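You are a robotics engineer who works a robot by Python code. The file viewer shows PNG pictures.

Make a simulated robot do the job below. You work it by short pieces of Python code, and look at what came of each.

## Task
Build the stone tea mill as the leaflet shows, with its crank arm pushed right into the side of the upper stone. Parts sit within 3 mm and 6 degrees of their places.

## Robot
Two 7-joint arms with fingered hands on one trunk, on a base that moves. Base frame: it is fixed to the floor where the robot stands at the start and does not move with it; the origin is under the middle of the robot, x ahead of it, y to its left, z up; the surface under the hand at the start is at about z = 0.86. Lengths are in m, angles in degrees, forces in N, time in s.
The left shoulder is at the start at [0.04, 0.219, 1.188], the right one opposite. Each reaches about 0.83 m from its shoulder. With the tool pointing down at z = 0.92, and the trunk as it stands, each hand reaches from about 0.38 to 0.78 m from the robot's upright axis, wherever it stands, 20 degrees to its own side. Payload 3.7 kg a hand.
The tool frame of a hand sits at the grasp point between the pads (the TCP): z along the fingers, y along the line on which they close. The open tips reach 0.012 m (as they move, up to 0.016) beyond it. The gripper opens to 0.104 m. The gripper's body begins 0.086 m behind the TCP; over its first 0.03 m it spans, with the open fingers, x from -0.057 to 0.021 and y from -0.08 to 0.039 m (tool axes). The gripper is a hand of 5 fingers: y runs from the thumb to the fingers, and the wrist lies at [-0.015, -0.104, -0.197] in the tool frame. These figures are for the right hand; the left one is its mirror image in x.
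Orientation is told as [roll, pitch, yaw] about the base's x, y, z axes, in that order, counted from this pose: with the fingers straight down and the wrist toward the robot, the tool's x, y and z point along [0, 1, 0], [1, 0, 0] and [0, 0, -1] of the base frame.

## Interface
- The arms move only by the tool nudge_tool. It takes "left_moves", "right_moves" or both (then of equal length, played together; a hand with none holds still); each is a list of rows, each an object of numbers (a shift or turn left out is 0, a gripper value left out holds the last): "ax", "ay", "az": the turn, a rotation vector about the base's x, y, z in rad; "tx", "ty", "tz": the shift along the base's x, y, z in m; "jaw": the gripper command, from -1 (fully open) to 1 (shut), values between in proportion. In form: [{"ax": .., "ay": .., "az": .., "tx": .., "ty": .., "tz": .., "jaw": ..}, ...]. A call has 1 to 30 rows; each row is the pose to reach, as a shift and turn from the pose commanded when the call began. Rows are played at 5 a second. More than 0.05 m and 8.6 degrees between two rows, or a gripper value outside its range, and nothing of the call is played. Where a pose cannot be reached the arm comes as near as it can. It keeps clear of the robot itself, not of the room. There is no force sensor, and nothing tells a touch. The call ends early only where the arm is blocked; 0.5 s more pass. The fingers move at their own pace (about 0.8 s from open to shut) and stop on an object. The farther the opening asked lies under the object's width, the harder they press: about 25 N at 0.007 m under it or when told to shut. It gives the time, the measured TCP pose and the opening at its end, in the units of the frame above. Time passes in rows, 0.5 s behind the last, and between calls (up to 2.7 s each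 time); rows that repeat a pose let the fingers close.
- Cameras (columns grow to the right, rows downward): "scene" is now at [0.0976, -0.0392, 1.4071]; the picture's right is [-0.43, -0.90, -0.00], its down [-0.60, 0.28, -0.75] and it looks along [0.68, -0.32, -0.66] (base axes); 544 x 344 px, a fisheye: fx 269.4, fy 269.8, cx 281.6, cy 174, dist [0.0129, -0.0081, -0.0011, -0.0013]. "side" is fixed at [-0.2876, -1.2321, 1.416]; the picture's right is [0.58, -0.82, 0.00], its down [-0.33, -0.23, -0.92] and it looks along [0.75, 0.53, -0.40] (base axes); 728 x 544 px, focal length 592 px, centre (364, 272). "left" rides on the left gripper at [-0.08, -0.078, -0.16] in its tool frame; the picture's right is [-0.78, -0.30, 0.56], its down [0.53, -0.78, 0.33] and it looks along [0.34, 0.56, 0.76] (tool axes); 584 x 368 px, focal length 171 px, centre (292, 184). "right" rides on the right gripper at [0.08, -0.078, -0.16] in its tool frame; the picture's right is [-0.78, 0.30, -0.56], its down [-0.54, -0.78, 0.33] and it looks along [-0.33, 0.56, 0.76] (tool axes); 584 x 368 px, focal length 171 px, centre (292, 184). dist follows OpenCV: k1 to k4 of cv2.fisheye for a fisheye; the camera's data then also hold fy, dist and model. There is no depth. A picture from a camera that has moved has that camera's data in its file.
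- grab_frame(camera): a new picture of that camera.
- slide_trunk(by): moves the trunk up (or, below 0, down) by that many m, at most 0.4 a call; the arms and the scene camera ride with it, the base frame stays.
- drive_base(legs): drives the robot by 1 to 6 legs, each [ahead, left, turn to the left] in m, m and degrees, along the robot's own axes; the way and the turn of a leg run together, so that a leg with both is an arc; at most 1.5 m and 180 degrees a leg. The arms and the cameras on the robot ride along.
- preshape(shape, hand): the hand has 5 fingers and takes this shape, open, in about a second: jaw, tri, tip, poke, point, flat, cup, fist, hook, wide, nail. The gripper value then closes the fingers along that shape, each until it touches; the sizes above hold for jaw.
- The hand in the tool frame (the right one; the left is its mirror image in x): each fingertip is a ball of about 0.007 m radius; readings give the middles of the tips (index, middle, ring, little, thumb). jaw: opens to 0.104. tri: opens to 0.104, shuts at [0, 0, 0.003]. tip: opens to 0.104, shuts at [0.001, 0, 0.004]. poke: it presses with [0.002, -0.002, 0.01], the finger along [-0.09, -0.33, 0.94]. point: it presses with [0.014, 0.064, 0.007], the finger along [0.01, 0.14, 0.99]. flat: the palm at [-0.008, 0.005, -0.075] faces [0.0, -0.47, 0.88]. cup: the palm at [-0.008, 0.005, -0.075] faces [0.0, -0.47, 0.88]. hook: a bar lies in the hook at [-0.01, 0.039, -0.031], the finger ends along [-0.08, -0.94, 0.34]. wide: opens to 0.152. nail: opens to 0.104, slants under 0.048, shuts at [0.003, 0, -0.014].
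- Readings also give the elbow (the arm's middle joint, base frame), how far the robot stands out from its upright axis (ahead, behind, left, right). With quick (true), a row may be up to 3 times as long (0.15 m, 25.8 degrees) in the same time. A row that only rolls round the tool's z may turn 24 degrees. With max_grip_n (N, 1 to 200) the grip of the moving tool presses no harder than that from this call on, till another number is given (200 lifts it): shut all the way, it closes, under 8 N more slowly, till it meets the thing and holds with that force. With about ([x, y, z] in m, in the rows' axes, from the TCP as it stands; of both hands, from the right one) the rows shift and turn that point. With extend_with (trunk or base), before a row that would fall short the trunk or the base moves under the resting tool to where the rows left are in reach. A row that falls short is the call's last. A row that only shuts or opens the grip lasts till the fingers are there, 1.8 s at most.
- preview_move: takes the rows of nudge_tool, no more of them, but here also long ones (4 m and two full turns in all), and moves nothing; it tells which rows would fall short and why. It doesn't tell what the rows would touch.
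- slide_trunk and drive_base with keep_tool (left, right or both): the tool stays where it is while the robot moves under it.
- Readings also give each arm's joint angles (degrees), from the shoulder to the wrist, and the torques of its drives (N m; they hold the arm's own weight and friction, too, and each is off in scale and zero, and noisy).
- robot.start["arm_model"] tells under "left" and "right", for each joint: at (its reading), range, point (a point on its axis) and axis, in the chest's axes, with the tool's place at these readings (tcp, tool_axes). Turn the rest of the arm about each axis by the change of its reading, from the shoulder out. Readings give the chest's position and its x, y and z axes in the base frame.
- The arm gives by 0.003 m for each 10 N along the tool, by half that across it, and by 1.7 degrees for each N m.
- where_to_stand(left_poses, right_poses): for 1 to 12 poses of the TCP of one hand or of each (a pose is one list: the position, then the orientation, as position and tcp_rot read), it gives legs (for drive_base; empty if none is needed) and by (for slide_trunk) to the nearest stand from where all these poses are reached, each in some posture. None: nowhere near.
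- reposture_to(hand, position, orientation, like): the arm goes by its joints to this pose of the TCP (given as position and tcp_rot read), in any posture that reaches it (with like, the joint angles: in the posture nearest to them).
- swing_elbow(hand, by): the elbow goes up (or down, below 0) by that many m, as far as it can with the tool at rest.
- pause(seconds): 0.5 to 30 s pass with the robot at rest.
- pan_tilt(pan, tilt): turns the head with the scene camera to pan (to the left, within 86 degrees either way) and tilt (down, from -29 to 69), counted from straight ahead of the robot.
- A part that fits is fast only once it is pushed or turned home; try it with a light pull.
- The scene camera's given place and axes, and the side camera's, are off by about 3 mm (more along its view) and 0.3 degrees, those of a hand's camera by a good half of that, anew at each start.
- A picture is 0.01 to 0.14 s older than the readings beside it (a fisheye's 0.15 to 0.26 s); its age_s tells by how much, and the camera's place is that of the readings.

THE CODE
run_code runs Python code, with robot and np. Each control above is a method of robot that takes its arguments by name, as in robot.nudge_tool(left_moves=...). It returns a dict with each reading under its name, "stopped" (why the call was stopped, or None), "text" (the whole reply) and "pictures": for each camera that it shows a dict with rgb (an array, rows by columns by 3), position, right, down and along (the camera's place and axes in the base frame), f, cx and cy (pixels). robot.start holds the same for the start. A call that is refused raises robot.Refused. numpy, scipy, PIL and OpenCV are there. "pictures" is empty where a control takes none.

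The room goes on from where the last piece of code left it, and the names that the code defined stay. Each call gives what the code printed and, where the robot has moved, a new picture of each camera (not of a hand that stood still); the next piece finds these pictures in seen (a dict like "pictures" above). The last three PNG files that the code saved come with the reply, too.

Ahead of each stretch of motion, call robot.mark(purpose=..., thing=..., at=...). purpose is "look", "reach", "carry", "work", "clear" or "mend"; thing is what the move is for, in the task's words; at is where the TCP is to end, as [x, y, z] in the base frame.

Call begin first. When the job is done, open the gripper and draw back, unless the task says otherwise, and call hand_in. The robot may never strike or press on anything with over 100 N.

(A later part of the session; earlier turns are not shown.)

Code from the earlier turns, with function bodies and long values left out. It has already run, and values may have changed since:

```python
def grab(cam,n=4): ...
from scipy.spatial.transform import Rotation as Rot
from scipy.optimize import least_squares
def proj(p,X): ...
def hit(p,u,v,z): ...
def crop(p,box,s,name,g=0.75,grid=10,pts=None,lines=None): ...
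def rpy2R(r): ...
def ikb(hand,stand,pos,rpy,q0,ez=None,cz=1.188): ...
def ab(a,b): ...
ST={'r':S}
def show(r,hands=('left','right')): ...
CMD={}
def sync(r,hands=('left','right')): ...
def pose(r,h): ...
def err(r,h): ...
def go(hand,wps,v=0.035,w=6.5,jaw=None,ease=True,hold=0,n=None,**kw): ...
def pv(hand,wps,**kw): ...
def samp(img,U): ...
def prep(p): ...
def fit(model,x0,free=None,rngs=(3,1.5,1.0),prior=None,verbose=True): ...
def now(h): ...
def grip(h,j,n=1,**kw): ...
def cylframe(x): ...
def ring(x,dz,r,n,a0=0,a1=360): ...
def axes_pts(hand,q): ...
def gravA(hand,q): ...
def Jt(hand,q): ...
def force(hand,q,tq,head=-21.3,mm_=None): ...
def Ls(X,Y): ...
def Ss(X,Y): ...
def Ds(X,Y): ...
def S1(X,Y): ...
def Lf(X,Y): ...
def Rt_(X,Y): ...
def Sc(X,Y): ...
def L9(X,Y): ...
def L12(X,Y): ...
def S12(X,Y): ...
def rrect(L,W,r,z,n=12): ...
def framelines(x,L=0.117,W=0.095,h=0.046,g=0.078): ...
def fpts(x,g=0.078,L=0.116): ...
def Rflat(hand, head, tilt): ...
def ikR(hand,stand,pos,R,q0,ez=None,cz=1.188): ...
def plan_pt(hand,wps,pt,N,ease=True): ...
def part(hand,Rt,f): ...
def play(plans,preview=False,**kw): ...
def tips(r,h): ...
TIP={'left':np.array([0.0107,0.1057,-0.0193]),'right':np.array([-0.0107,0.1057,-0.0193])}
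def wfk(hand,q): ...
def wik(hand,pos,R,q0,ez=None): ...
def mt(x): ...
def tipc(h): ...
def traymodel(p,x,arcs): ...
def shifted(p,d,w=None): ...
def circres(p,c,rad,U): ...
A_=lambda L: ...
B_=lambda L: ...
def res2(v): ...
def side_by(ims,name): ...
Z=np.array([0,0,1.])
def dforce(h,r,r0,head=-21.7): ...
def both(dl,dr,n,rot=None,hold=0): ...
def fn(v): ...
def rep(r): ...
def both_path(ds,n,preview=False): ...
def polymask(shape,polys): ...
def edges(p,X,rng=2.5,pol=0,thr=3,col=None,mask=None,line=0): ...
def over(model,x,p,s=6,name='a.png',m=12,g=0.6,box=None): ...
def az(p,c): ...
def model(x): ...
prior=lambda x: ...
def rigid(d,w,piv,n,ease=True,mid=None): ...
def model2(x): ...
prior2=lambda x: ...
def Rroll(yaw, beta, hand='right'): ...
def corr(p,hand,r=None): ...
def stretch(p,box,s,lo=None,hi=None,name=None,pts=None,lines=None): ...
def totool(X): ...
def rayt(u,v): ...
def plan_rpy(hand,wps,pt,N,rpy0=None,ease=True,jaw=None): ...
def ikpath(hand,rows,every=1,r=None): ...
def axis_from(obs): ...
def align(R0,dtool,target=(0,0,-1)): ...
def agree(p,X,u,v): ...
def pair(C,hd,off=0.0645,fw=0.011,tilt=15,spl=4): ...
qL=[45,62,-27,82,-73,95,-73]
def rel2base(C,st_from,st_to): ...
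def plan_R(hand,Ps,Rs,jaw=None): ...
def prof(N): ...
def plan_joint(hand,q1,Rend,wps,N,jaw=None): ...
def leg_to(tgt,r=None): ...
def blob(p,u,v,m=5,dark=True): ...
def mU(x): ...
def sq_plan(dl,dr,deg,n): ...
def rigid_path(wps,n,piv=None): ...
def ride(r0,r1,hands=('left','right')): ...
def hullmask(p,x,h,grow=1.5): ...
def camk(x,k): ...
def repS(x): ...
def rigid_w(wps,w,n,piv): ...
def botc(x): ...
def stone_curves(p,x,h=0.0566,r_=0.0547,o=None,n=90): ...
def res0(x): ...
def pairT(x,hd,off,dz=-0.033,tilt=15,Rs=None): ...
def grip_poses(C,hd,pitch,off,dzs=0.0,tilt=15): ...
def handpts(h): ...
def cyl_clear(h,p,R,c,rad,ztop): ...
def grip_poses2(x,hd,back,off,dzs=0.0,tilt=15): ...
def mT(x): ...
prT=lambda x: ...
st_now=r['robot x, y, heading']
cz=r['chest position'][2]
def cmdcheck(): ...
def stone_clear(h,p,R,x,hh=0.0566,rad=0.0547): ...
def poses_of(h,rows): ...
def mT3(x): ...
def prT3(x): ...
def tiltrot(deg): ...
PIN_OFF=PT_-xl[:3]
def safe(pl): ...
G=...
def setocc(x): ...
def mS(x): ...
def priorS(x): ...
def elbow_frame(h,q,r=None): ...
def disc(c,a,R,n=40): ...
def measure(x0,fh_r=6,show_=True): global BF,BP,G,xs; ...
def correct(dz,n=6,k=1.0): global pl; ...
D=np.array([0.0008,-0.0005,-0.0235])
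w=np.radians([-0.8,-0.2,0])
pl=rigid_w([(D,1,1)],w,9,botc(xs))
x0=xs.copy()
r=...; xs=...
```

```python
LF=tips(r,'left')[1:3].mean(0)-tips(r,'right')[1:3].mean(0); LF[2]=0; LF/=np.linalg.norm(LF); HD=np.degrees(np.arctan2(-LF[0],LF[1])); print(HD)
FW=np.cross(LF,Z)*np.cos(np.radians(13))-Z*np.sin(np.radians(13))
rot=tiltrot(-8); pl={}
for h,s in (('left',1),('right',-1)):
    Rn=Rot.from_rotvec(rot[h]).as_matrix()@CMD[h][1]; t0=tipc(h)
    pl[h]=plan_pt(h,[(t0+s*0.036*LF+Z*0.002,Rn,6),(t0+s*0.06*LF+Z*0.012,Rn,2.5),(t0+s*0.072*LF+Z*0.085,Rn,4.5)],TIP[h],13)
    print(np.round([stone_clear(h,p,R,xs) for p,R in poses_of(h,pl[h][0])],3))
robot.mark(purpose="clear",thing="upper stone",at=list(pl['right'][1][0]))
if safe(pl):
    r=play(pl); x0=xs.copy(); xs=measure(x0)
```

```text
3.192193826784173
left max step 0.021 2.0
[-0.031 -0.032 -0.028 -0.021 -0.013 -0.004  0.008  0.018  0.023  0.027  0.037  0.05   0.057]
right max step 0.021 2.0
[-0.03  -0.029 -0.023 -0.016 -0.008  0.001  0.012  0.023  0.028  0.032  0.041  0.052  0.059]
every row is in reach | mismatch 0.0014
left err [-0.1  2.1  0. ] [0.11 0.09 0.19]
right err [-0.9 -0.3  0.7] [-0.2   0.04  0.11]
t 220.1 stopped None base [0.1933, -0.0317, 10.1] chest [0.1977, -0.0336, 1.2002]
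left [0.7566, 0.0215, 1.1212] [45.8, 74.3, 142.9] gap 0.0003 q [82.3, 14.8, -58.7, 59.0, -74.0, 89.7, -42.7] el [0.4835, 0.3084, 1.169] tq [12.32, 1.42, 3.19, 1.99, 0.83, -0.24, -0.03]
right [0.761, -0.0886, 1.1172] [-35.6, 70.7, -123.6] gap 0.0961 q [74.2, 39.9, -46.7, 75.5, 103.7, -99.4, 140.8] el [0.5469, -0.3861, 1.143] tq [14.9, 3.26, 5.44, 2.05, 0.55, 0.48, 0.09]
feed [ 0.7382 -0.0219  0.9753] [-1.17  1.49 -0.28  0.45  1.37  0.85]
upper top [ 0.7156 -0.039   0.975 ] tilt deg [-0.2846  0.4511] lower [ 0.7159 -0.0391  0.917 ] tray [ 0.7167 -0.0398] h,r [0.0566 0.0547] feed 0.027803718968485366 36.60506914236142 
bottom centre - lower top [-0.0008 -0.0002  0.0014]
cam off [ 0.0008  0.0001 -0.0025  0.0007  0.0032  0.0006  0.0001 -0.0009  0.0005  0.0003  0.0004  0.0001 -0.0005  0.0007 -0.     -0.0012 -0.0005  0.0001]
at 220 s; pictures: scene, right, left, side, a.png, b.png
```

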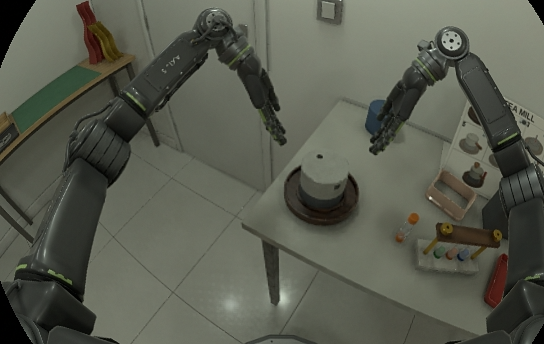

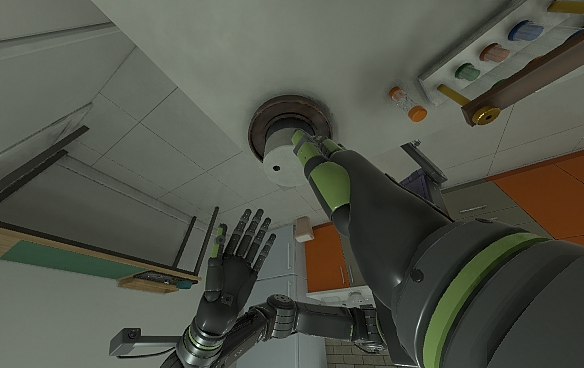

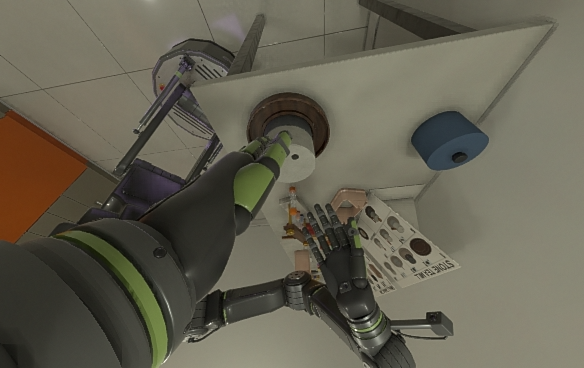

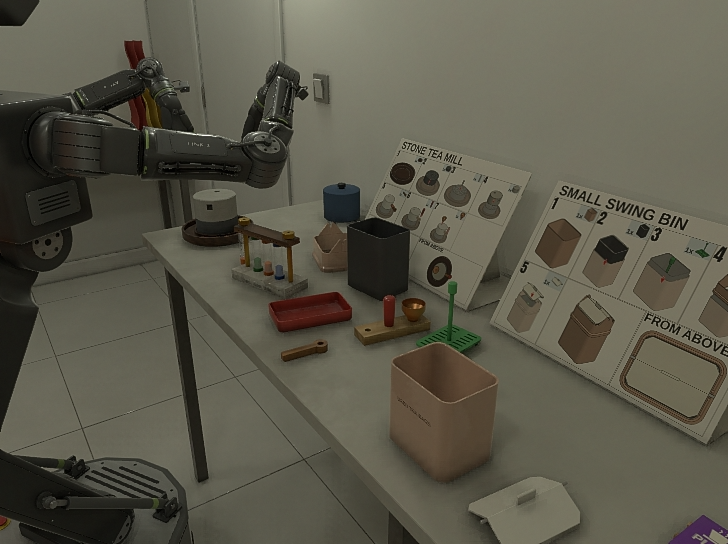

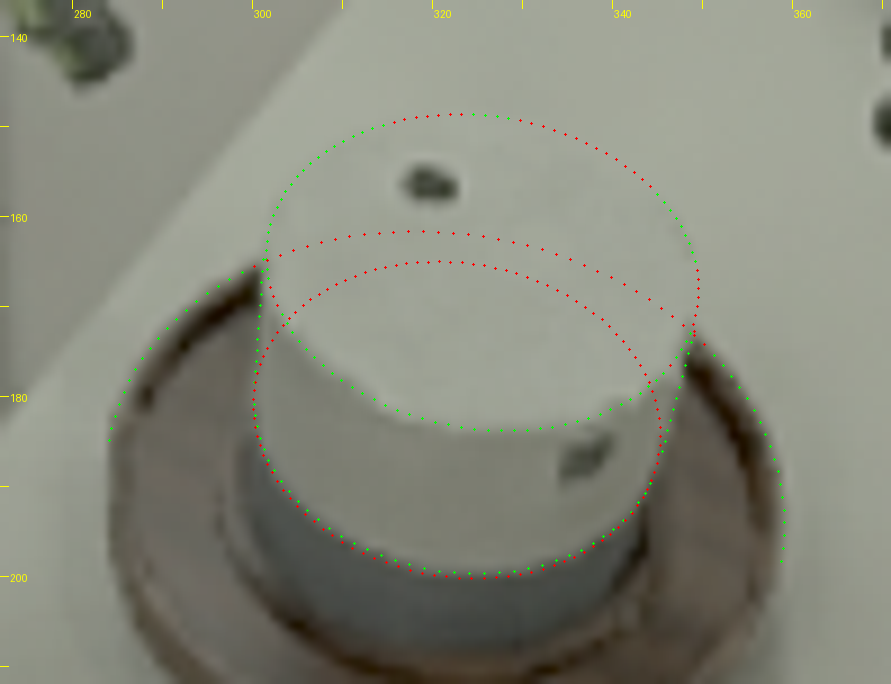

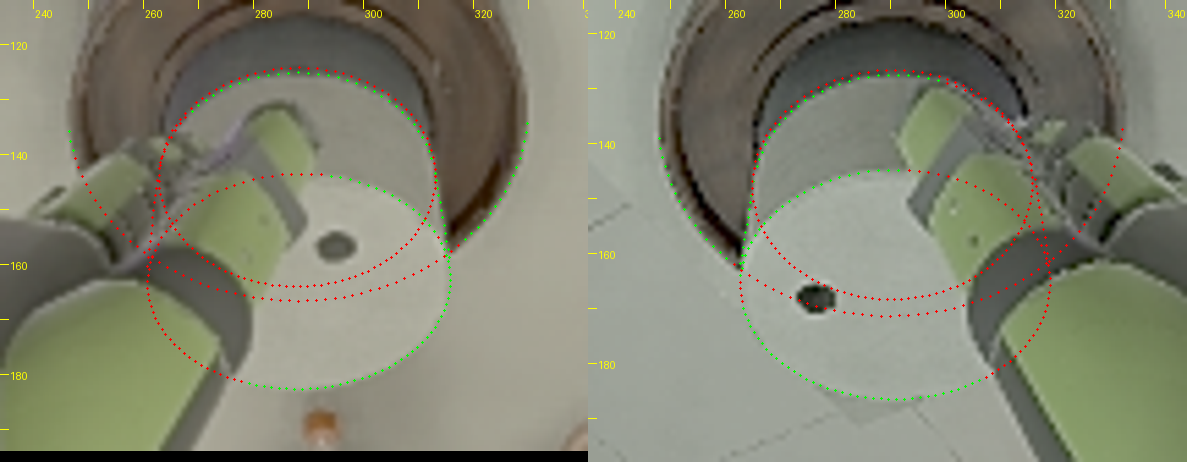

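```python
import types
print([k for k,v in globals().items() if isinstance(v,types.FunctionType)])
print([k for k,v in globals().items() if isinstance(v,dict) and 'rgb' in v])
ps=G['scene']; psd=grab('side',8)
crop(ps,(410,155,500,235),12,'a.png',g=0.7); crop(psd,(295,205,375,285),12,'b.png',g=0.6)
S=robot.start['pictures']; u=proj(S['scene'],[0.7385,-0.2534,0.89]); u2=proj(S['side'],[0.7385,-0.2534,0.89]); print(u,u2)
side_by([crop(S['scene'],(u[0]-35,u[1]-35,u[0]+35,u[1]+45),9,None,g=0.7),crop(S['side'],(u2[0]-55,u2[1]-35,u2[0]+25,u2[1]+45),9,None,g=0.6)],'c.png')
```

```text
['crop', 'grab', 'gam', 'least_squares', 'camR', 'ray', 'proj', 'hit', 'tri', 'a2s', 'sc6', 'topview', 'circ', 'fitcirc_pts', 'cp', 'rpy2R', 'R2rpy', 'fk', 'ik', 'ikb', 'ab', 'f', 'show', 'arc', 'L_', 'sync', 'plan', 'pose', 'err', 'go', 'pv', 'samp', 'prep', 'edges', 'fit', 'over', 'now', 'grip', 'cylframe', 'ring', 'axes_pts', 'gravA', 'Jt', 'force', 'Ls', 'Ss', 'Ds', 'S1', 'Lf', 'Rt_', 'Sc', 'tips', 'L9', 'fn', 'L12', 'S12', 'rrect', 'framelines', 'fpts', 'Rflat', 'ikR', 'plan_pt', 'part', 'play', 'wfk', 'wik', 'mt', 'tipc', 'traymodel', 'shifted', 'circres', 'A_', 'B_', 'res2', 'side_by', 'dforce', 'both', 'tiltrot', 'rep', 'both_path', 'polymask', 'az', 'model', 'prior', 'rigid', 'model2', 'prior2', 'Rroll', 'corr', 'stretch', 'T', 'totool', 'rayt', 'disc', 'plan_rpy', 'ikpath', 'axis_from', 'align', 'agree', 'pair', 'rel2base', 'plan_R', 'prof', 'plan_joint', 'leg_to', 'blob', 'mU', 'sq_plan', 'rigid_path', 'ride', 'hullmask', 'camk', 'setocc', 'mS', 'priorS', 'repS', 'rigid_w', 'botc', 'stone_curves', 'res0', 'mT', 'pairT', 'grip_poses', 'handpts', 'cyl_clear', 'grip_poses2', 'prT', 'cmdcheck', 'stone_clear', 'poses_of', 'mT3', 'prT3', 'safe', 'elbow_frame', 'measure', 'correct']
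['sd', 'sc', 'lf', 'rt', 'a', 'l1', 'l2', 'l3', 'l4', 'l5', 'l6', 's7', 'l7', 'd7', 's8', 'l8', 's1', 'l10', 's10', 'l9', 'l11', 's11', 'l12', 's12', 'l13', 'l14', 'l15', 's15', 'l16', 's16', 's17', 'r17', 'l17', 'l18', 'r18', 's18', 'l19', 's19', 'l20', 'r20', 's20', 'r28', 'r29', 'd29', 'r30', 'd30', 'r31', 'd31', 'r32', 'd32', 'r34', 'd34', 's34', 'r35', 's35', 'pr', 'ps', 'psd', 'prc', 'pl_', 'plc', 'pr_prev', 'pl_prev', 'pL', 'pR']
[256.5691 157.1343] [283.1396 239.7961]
at 220 s; pictures: a.png, b.png, c.png
```

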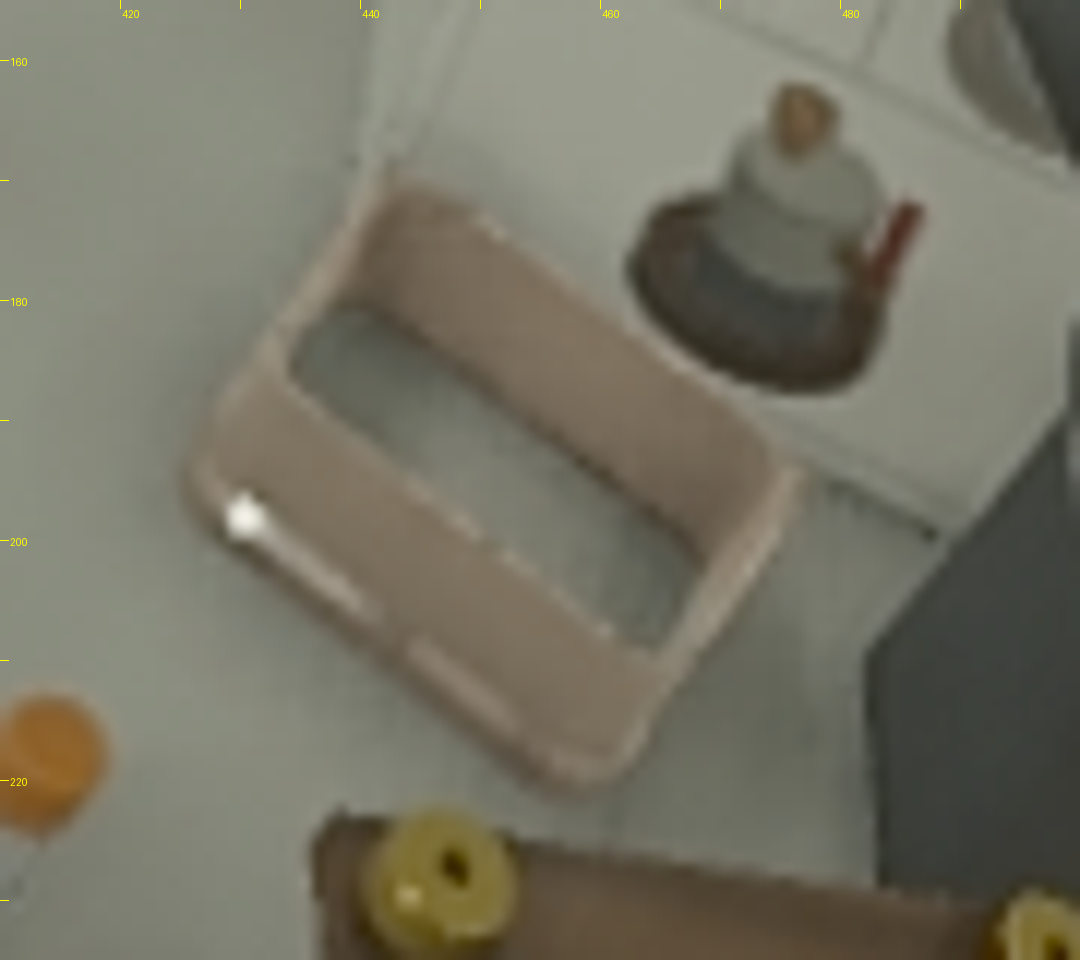

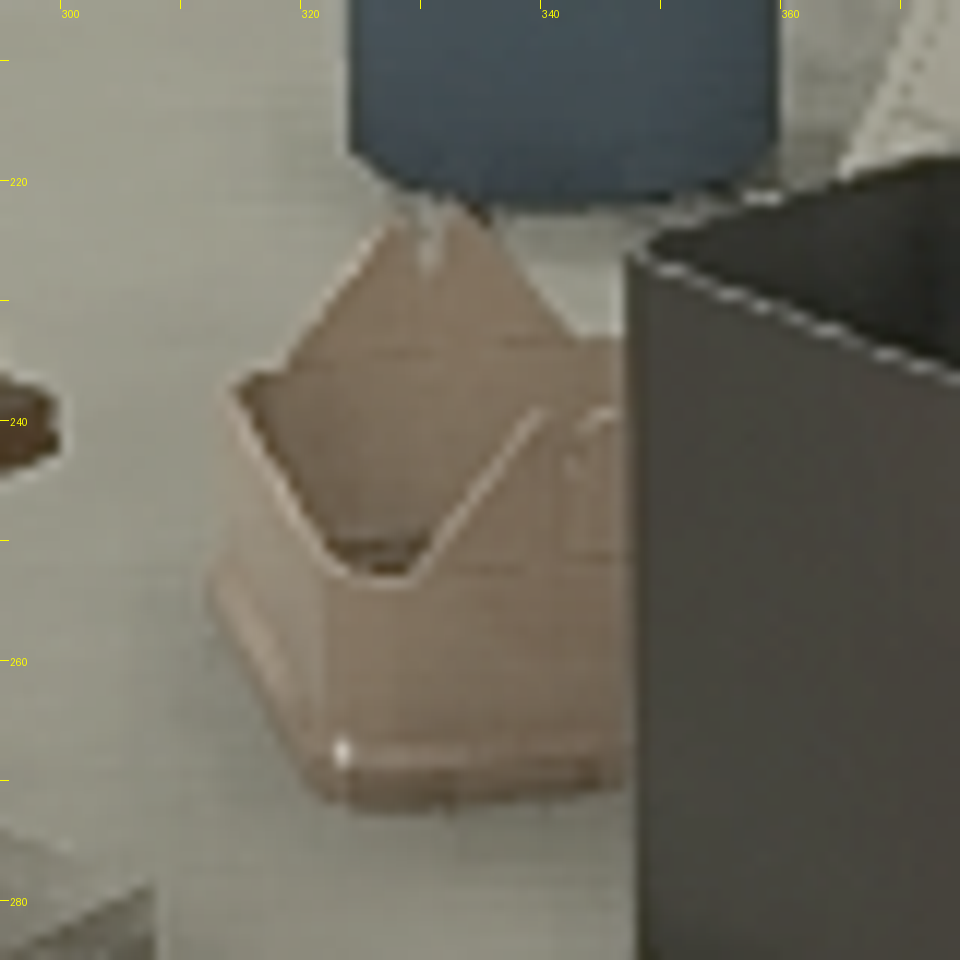

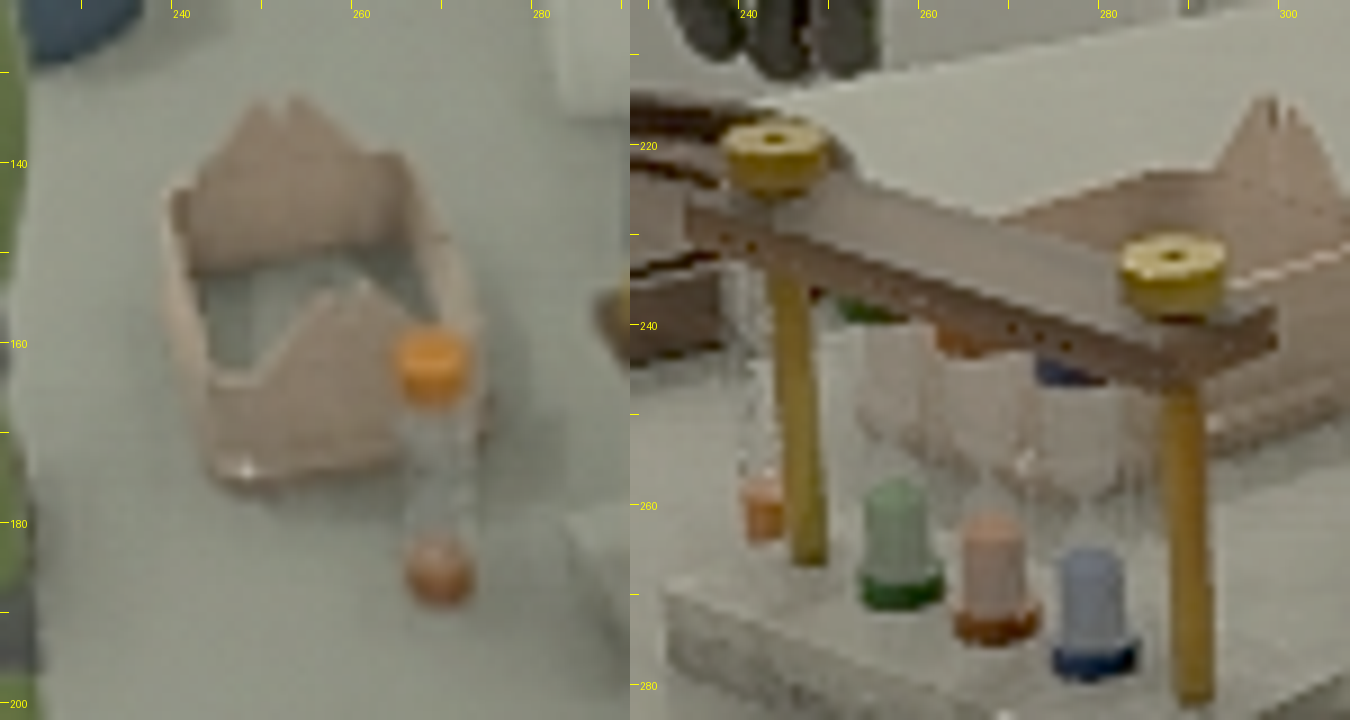

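```python
for nm,u,v,z in [('near-left top',433,185.5,0.905),('near-right top',464.5,210.5,0.905),('far-left top',442.5,169,0.905),('far right top',477,194,0.905)]:
    print(nm,hit(ps,u-0.5,v+1.5,z))
print(hit(psd,330.5,222.5,0.942),hit(psd,342.5,239,0.942))
```

```text
near-left top [ 0.7627 -0.3403  0.905 ]
near-right top [ 0.6911 -0.4249  0.905 ]
far-left top [ 0.832  -0.3872  0.905 ]
far right top [ 0.7545 -0.4881  0.905 ]
[ 0.7949 -0.3628  0.942 ] [ 0.7195 -0.4574  0.942 ]
at 220 s; pictures: none, as the robot has not moved
```

```python
def mF(x):
    out=[]
    for p in (shifted(ps,np.zeros(3),xs[15:18]),psd):
        Ls_=framelines([x[0],x[1],0.863,0,0,x[2]])
        A=np.concatenate([np.linspace(Ls_[0][i],Ls_[0][i+1],6 if np.linalg.norm(Ls_[0][i]-Ls_[0][i+1])>0.02 else 1,endpoint=False) for i in range(len(Ls_[0])-1)])
        out.append((p,A,dict(thr=4)))
    return out
xf=np.array([0.757,-0.408,50.0])
xf=fit(mF,xf,None,rngs=(2,1.5,1))
Lf_=framelines([xf[0],xf[1],0.863,0,0,xf[2]])
side_by([crop(shifted(ps,np.zeros(3),xs[15:18]),(410,155,500,235),8,None,g=0.7,lines=Lf_),crop(psd,(295,205,375,285),8,None,g=0.6,lines=Lf_)],'a.png')
Fc=np.array([xf[0],xf[1]]); print(((Lf_[1][:,:2]-[0.6,0.135])@np.array([[0.934,0.356],[-0.356,0.934]])).max(0))
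```

```text
fit [ 0.7611 -0.4127 52.7095] n 80 mad px 0.38 sd [0.0002 0.0002 0.3474]
[ 0.4066 -0.3856]
at 220 s; pictures: a.png
```

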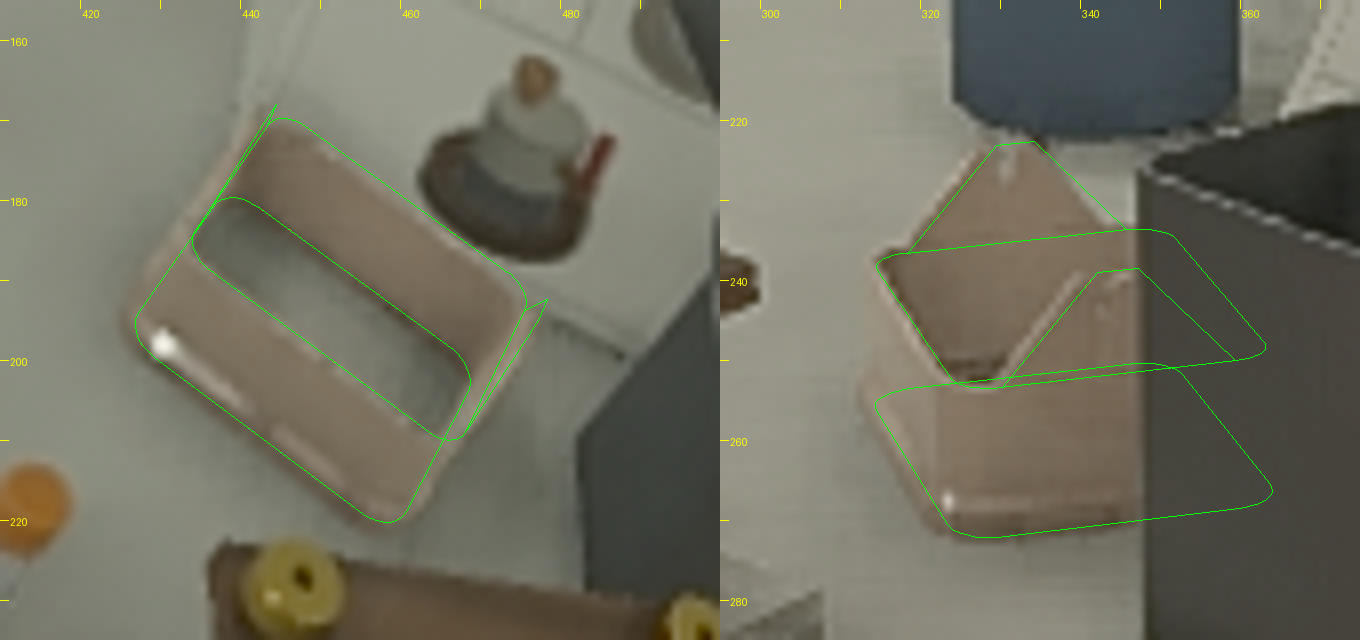

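```python
def hv(a): return np.array([np.cos(np.radians(a)),np.sin(np.radians(a)),0])
F0=np.array([0.7595,-0.412,0.863]); F1=np.array([0.7385,-0.2534,0.863])
g0=F0+0.0585*hv(52)+[0,0,0.061]+0.002*hv(142); g1=F1+0.0585*hv(-9)+[0,0,0.061]+0.002*hv(81)
qs=[70,50,-70,90,90,-60,20]
for g,y in ((g0+[0,0,0.07],52),(g0,52),(g1,-9),(g1+[0,0,0.15],-9)):
    for ez in (None,1.1): print(g.round(3),y,ikb('right',st_now,g,[0,0,y],qs,ez,cz))
q1=ikb('right',st_now,g0+[0,0,0.06],[0,0,52],qs,1.14,cz)[0]
plR=plan_joint('right',q1,rpy2R([0,0,52]),[([0.775,-0.2,1.10],1),([0.792,-0.32,1.05],1),(g0+[0,0,0.055],0.8)],26,jaw=0.45)
ikpath('right',plR[0],3); safe({'right':plR})
```

```text
[ 0.794 -0.365  0.994] 52 (array([ 69.,  67., -60.,  71., 104., -69., -44.]), np.float64(0.0), array([ 0.452, -0.495,  1.158]))
[ 0.794 -0.365  0.994] 52 (array([ 51.,  57., -25.,  71.,  85., -83., -43.]), np.float64(0.0), array([ 0.463, -0.47 ,  1.1  ]))
[ 0.794 -0.365  0.924] 52 (array([ 61.,  65., -60.,  69., 105., -61., -49.]), np.float64(0.0), array([ 0.45 , -0.491,  1.135]))
[ 0.794 -0.365  0.924] 52 (array([ 48.,  61., -38.,  69.,  94., -69., -47.]), np.float64(0.0), array([ 0.45 , -0.481,  1.1  ]))
[ 0.797 -0.261  0.924] -9 (array([ 66.,  58., -72.,  98.,  45., -70.,  63.]), np.float64(0.0), array([ 0.482, -0.464,  1.13 ]))
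[ 0.797 -0.261  0.924] -9 (array([ 56.,  56., -58.,  98.,  41., -75.,  58.]), np.float64(0.0), array([ 0.476, -0.458,  1.1  ]))
[ 0.797 -0.261  1.074] -9 (array([ 85.,  58., -70.,  99.,  59., -86.,  56.]), np.float64(0.0), array([ 0.495, -0.462,  1.19 ]))
[ 0.797 -0.261  1.074] -9 (array([  60.,   46.,  -31.,   99.,   41., -102.,   42.]), np.float64(0.0), array([ 0.513, -0.417,  1.1  ]))
turn 160.0
right N 26 max step 0.017 6.6
0 [ 0.762 -0.094  1.116] [ -31.   73. -117.] [ 74.  40. -46.  73. 103. -99. 135.] 0.0 el [ 0.545 -0.385  1.145] cam [ 0.865 -0.224  1.22 ]
3 [ 0.766 -0.13   1.113] [ 21.  75. -55.] [ 71.  43. -43.  72. 102. -99. 112.] 0.0 el [ 0.534 -0.402  1.139] cam [ 0.867 -0.244  1.235]
6 [ 0.771 -0.168  1.107] [ 49.  63. -16.] [ 69.  46. -40.  69.  99. -98.  88.] 0.0 el [ 0.525 -0.415  1.136] cam [ 0.86  -0.265  1.251]
9 [ 0.776 -0.208  1.098] [52. 48. -1.] [ 69.  48. -38.  66.  97. -98.  63.] 0.0 el [ 0.518 -0.425  1.137] cam [ 0.842 -0.287  1.264]
12 [ 0.783 -0.254  1.084] [48. 33.  9.] [ 69.  50. -38.  61.  95. -96.  38.] 0.0 el [ 0.512 -0.434  1.14 ] cam [ 0.818 -0.314  1.267]
15 [ 0.79  -0.297  1.065] [40. 20. 18.] [ 68.  52. -37.  57.  94. -94.  13.] 0.0 el [ 0.506 -0.442  1.141] cam [ 0.788 -0.34   1.256]
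18 [ 0.792 -0.328  1.043] [29.  9. 28.] [ 65.  54. -36.  59.  93. -90.  -8.] 0.0 el [ 0.494 -0.453  1.136] cam [ 0.752 -0.356  1.232]
21 [ 0.794 -0.35   1.014] [15.  2. 39.] [ 60.  57. -35.  64.  92. -85. -26.] 0.0 el [ 0.477 -0.466  1.125] cam [ 0.716 -0.367  1.192]
24 [ 0.794 -0.363  0.983] [ 2. -0. 51.] [ 53.  60. -34.  70.  91. -78. -42.] 0.0 el [ 0.458 -0.478  1.115] cam [ 0.686 -0.376  1.146]
25 [ 0.794 -0.365  0.979] [ 0.  0. 52.] [ 52.  61. -34.  71.  91. -77. -43.] 0.0 el [ 0.456 -0.48   1.114] cam [ 0.683 -0.377  1.139]
every row is in reach | mismatch 0.0012
at 220 s; pictures: scene, side
```

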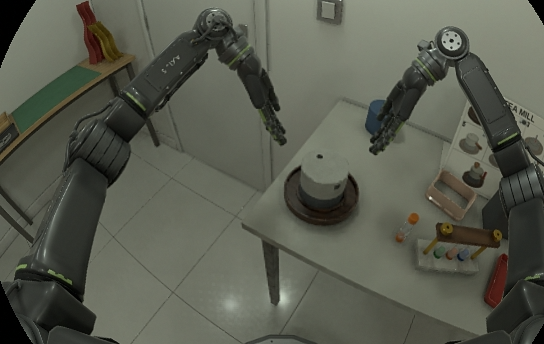

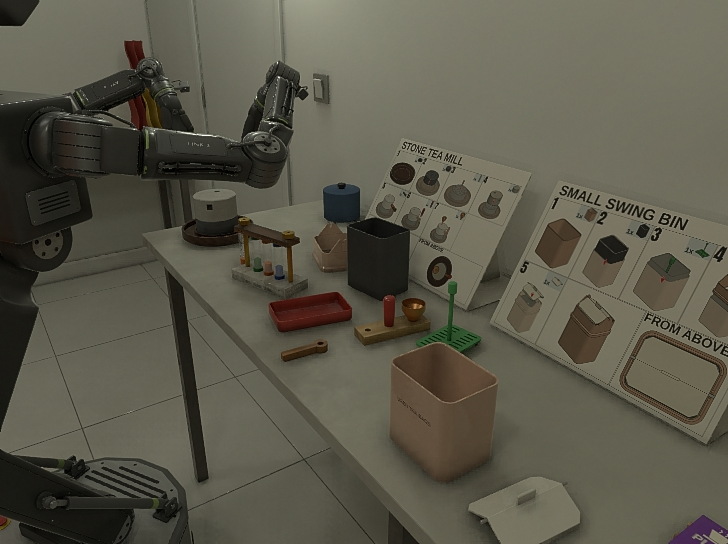

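```python
robot.mark(purpose="mend",thing="pink bin frame",at=list(g0))
r=robot.preshape(shape='tri',hand='right'); ST['r']=r
plR=plan_joint('right',q1,rpy2R([0,0,52]),[([0.775,-0.2,1.10],1),([0.792,-0.32,1.05],1),(g0+[0,0,0.055],0.8)],22,jaw=0.4)
if safe({'right':plR}):
    r=play({'right':plR}); print(r['right_fingertips'])
    pr=corr(grab('right',4),'right'); Lf_=framelines([F0[0],F0[1],0.863,0,0,52])
    crop(pr,(150,90,420,330),4,'a.png',g=0.7,lines=Lf_)
```

```text
turn 160.0
right N 22 max step 0.02 7.9
every row is in reach | mismatch 0.0017
right err [-0.7 -0.2 -1.4] [-0.03  0.28  0.2 ]
t 225.9 stopped None base [0.1933, -0.0317, 10.1] chest [0.1968, -0.0349, 1.196]
right [0.7932, -0.3649, 0.9776] [0.2, 0.2, 52.2] gap 0.033 q [53.3, 62.2, -35.8, 73.1, 92.0, -76.2, -41.7] el [0.4524, -0.4867, 1.1153] tq [12.35, 9.5, 5.84, 2.21, 0.44, 0.57, 0.16]
[[0.0083, 0.0233, 0.0043], [-0.009, 0.0223, 0.0037], [-0.0253, -0.0065, -0.056], [-0.0371, -0.009, -0.0618], [-0.0005, -0.0236, 0.0028]]
at 226 s; pictures: scene, right, side, a.png
```

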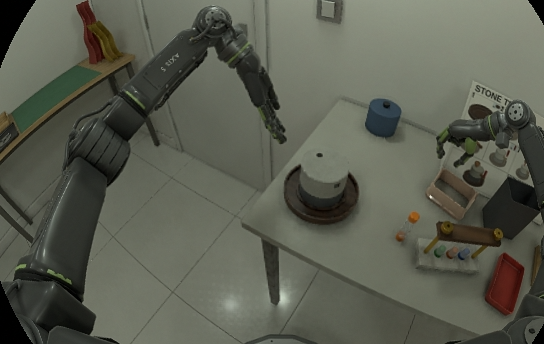

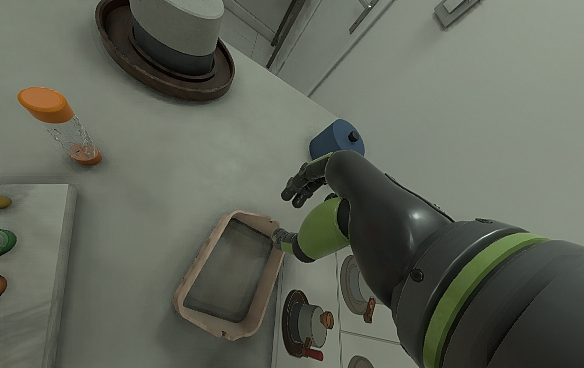

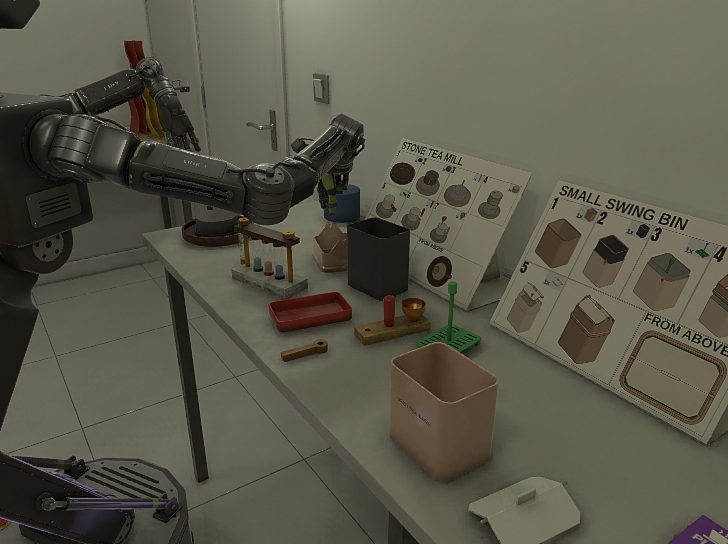

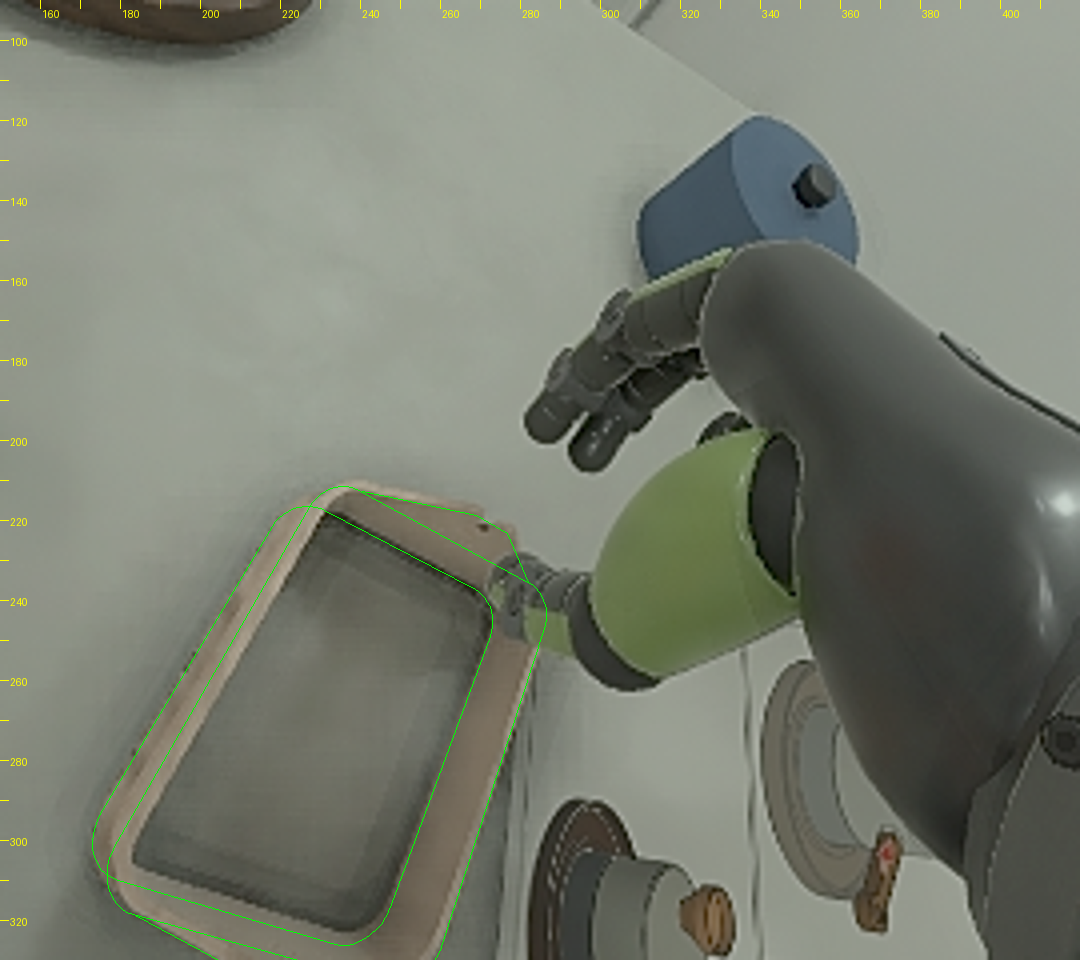

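```python
g0=g0+0.0015*hv(52)
r=go('right',[(g0,None)],n=5)
r=grip('right',1,max_grip_n=15)
pr=corr(grab('right',4),'right'); crop(pr,(150,90,420,330),4,'a.png',g=0.7,lines=Lf_)
```

```text
rows 5 err mm/deg [ 0.4  0.3 -1.1] [-0.03  0.28  0.1 ]
t 227.3 stopped None base [0.1933, -0.0317, 10.1] chest [0.1968, -0.0349, 1.196]
right [0.7953, -0.3632, 0.9229] [0.2, 0.2, 52.1] gap 0.033 q [47.1, 60.5, -35.8, 71.1, 91.9, -70.2, -45.4] el [0.4495, -0.4845, 1.096] tq [11.74, 10.13, 5.94, 2.51, 0.46, 0.68, 0.07]
err [ 0.4  0.2 -0.9] [-0.03  0.28  0.1 ]
t 229.6 stopped None base [0.1933, -0.0317, 10.1] chest [0.1968, -0.0349, 1.196]
right [0.7953, -0.3633, 0.9231] [0.2, 0.2, 52.1] gap 0.0013 q [47.0, 60.5, -35.8, 71.1, 91.9, -70.2, -45.4] el [0.4495, -0.4845, 1.096] tq [11.96, 10.62, 5.99, 2.49, 0.5, 0.54, 0.1]
[[0.0075, 0.0027, 0.0032], [-0.0094, 0.001, 0.0023], [-0.0254, -0.0069, -0.0615], [-0.0355, -0.0082, -0.0685], [0.0004, -0.0108, 0.0028]]
at 230 s; pictures: scene, right, side, a.png
```

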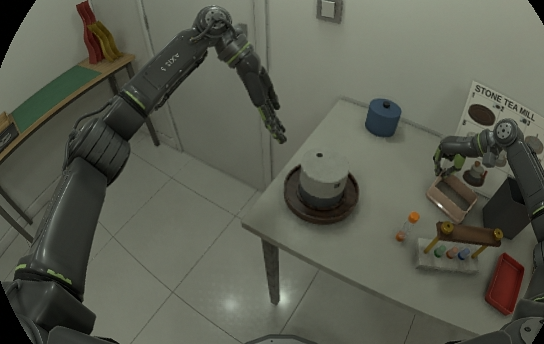

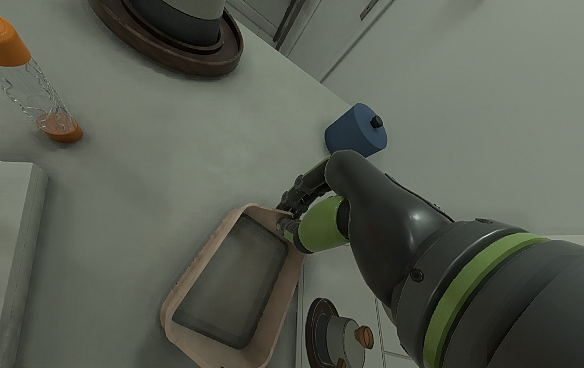

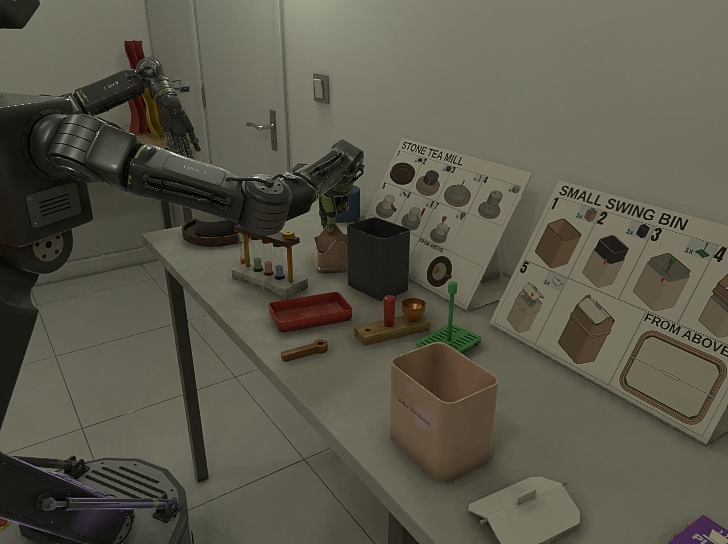

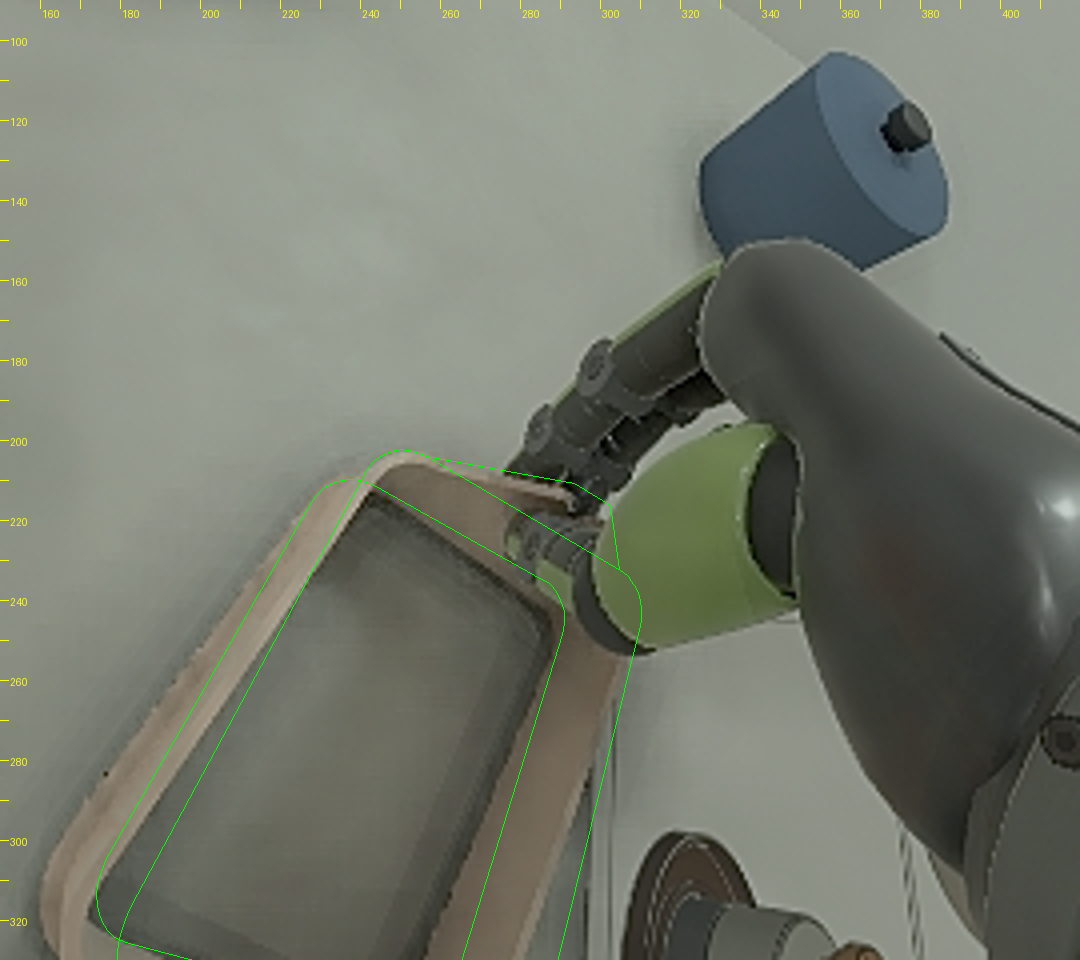

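```python
def mF(x):
    Ls_=framelines([x[0],x[1],0.863,0,0,x[2]],L=0.115,W=0.092)
    A=np.concatenate([np.linspace(Ls_[0][i],Ls_[0][i+1],10 if np.linalg.norm(Ls_[0][i]-Ls_[0][i+1])>0.02 else 1,endpoint=False) for i in range(len(Ls_[0])-1)])
    return A
obs=np.array([(248,205.5),(225,236),(200,272),(171,315),(299,268),(289,310),(275,366),(200,366)])
def rs(x):
    Ls_=framelines([x[0],x[1],0.863,0,0,x[2]],L=0.115,W=0.092)[0]
    A=np.concatenate([np.linspace(Ls_[i],Ls_[i+1],200 if np.linalg.norm(Ls_[i]-Ls_[i+1])>0.02 else 4,endpoint=False) for i in range(len(Ls_)-1)])
    U=proj(pr,A); return np.array([np.linalg.norm(U-u,axis=1).min() for u in obs[:6]])
s_=least_squares(rs,[0.754,-0.411,46],diff_step=1e-3,x_scale=[0.003,0.003,2]); print(s_.x,s_.fun.round(1))
Fc=np.r_[s_.x[:2],0.863]; dyaw=-9-s_.x[2]
p0,Rc=CMD['right']; FP=Rc.T@(Fc-p0)
Rn=Rot.from_euler('z',dyaw,degrees=True).as_matrix()@Rc
pl=plan_pt('right',[(Fc+[0.002,0.008,0.012],part('right',Rn,0.03),1.5),((Fc+F1)/2+[0.004,0,0.018],part('right',Rn,0.5),4),(F1+[0,-0.004,0.012],part('right',Rn,0.98),4),(F1+[0,0,0.0],Rn,2)],FP,16)
ikpath('right',pl[0],5)
robot.mark(purpose="mend",thing="pink bin frame",at=list(pl[1][0]))
if safe({'right':pl}):
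    r=play({'right':pl})
    pr=corr(grab('right',4),'right'); Lf_=framelines([F1[0],F1[1],0.863,0,0,-9]); crop(pr,(130,120,380,368),4,'a.png',g=0.7,lines=Lf_)
```

```text
[ 0.7519 -0.413  47.0215] [0.2 1.1 0.1 0.4 2.2 1.5]
right max step 0.012 6.8
0 [ 0.796 -0.363  0.928] [ 0.  0. 52.] [ 48.  60. -36.  69.  92. -71. -47.] 0.0 el [ 0.452 -0.478  1.096] cam [ 0.685 -0.374  1.088]
5 [ 0.808 -0.325  0.941] [ 0.  0. 34.] [ 48.  60. -39.  81.  77. -64. -15.] 0.0 el [ 0.451 -0.479  1.097] cam [ 0.698 -0.302  1.101]
10 [ 0.806 -0.273  0.939] [0. 0. 2.] [ 48.  54. -42.  95.  46. -73.  37.] 0.0 el [ 0.467 -0.457  1.077] cam [ 0.725 -0.196  1.099]
15 [ 0.804 -0.261  0.924] [ 0.  0. -4.] [ 47.  52. -43.  96.  40. -76.  46.] 0.0 el [ 0.471 -0.446  1.067] cam [ 0.731 -0.176  1.084]
every row is in reach | mismatch 0.0012
right err [-0.2  1.7 -0.6] [ 0.2  -0.01  0.12]
t 233.2 stopped None base [0.1933, -0.0317, 10.1] chest [0.1979, -0.0347, 1.1961]
right [0.8034, -0.2596, 0.9234] [0.2, 0.0, -3.9] gap 0.0007 q [47.8, 52.6, -44.7, 98.3, 39.8, -76.3, 47.8] el [0.4702, -0.4525, 1.0695] tq [12.26, 8.42, 6.2, 3.03, -0.66, 0.55, 0.15]
at 233 s; pictures: scene, right, side, a.png
```

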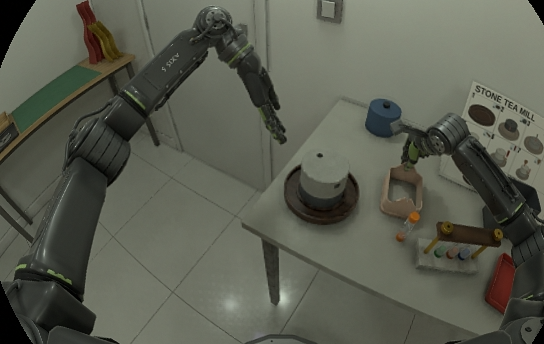

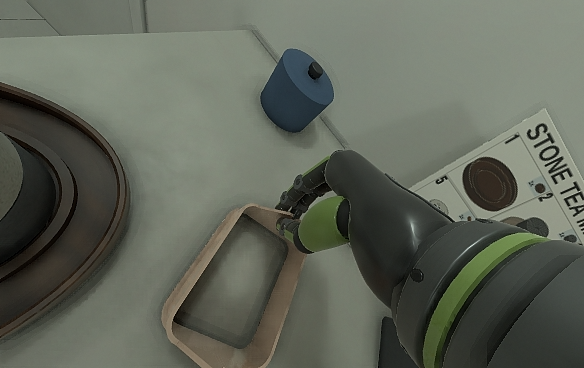

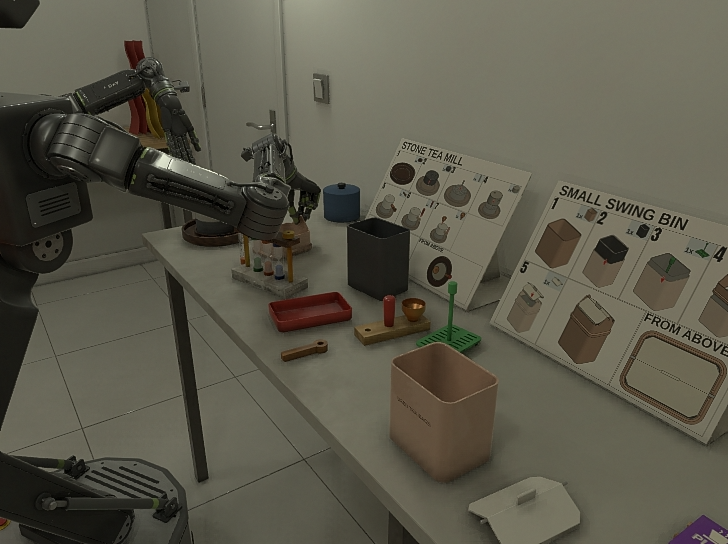

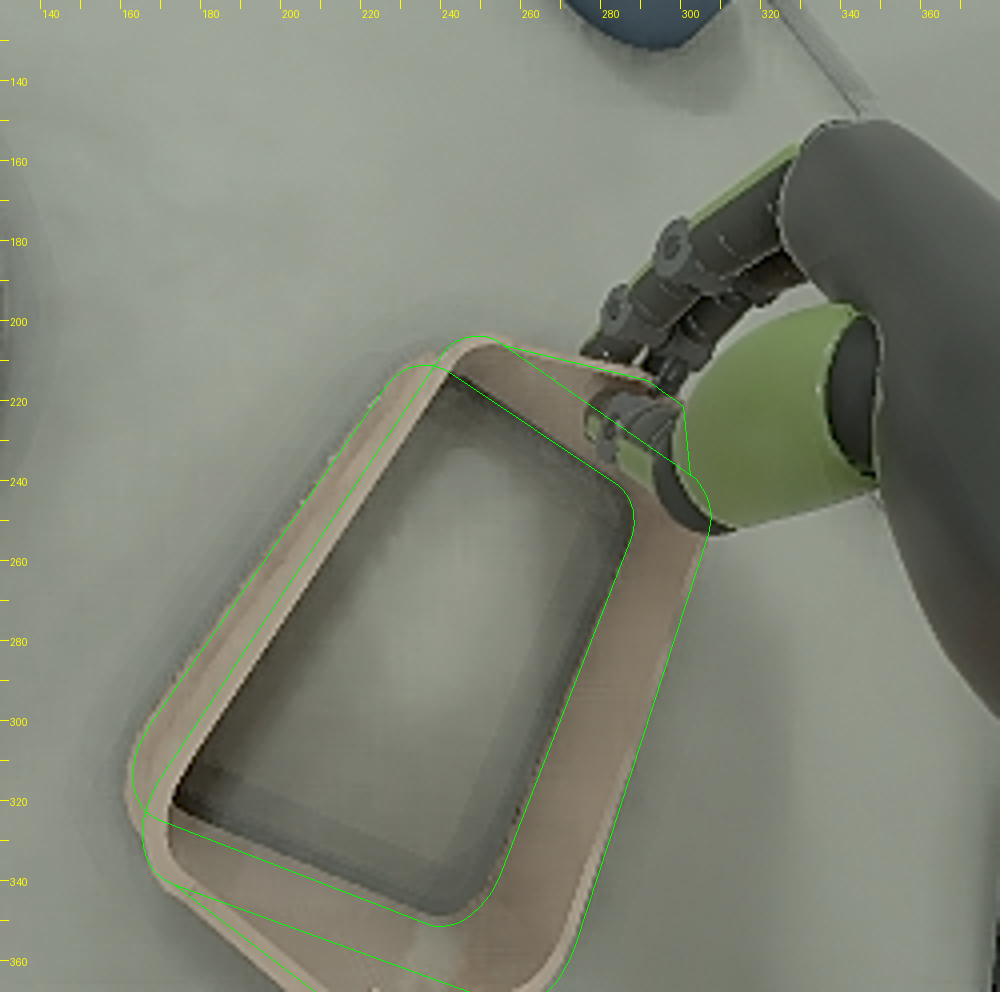

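```python
robot.mark(purpose="clear",thing="pink bin frame",at=[0.77,-0.27,1.09])
p0=CMD['right'][0].copy()
rows=[dict(jaw=0.5),dict(jaw=0.5,tz=0.002)]
rr_,end=plan_rpy('right',[(p0+[0,0,0.04],[0,0,-4],3),([0.755,-0.28,1.09],[0,0,32],6)],np.zeros(3),10,jaw=0.5)
pl=(rows+rr_,end)
stm=list(np.array(ab(-0.32,-0.26))[:2])+[-21.5]
print(ikR('left',stm,*CMD['left'],qL,None,cz))
if safe({'right':pl}):
    r=play({'right':pl})
    robot.mark(purpose="reach",thing="crank arm",at=[0.39,-0.63,0.93])
    r=robot.drive_base(legs=[leg_to(stm)],keep_tool='left'); ST['r']=r; show(r); print(err(r,'left')); sync(r); cmdcheck()
```

```text
right N 10 max step 0.028 9.1
(array([ 56.,  56., -30., 100., -78.,  88., -19.]), np.float64(0.0), array([0.574, 0.376, 1.107]))
every row is in reach | mismatch 0.0008
Traceback (most recent call last):
  File "code141", line 10, in <module>
    r=play({'right':pl})
  File "code34", line 25, in play
    r=robot.nudge_tool(**a,**kw); ST['r']=r
Refused: row 10 steps farther than a row can; nothing moved
at 233 s; pictures: scene, side
```

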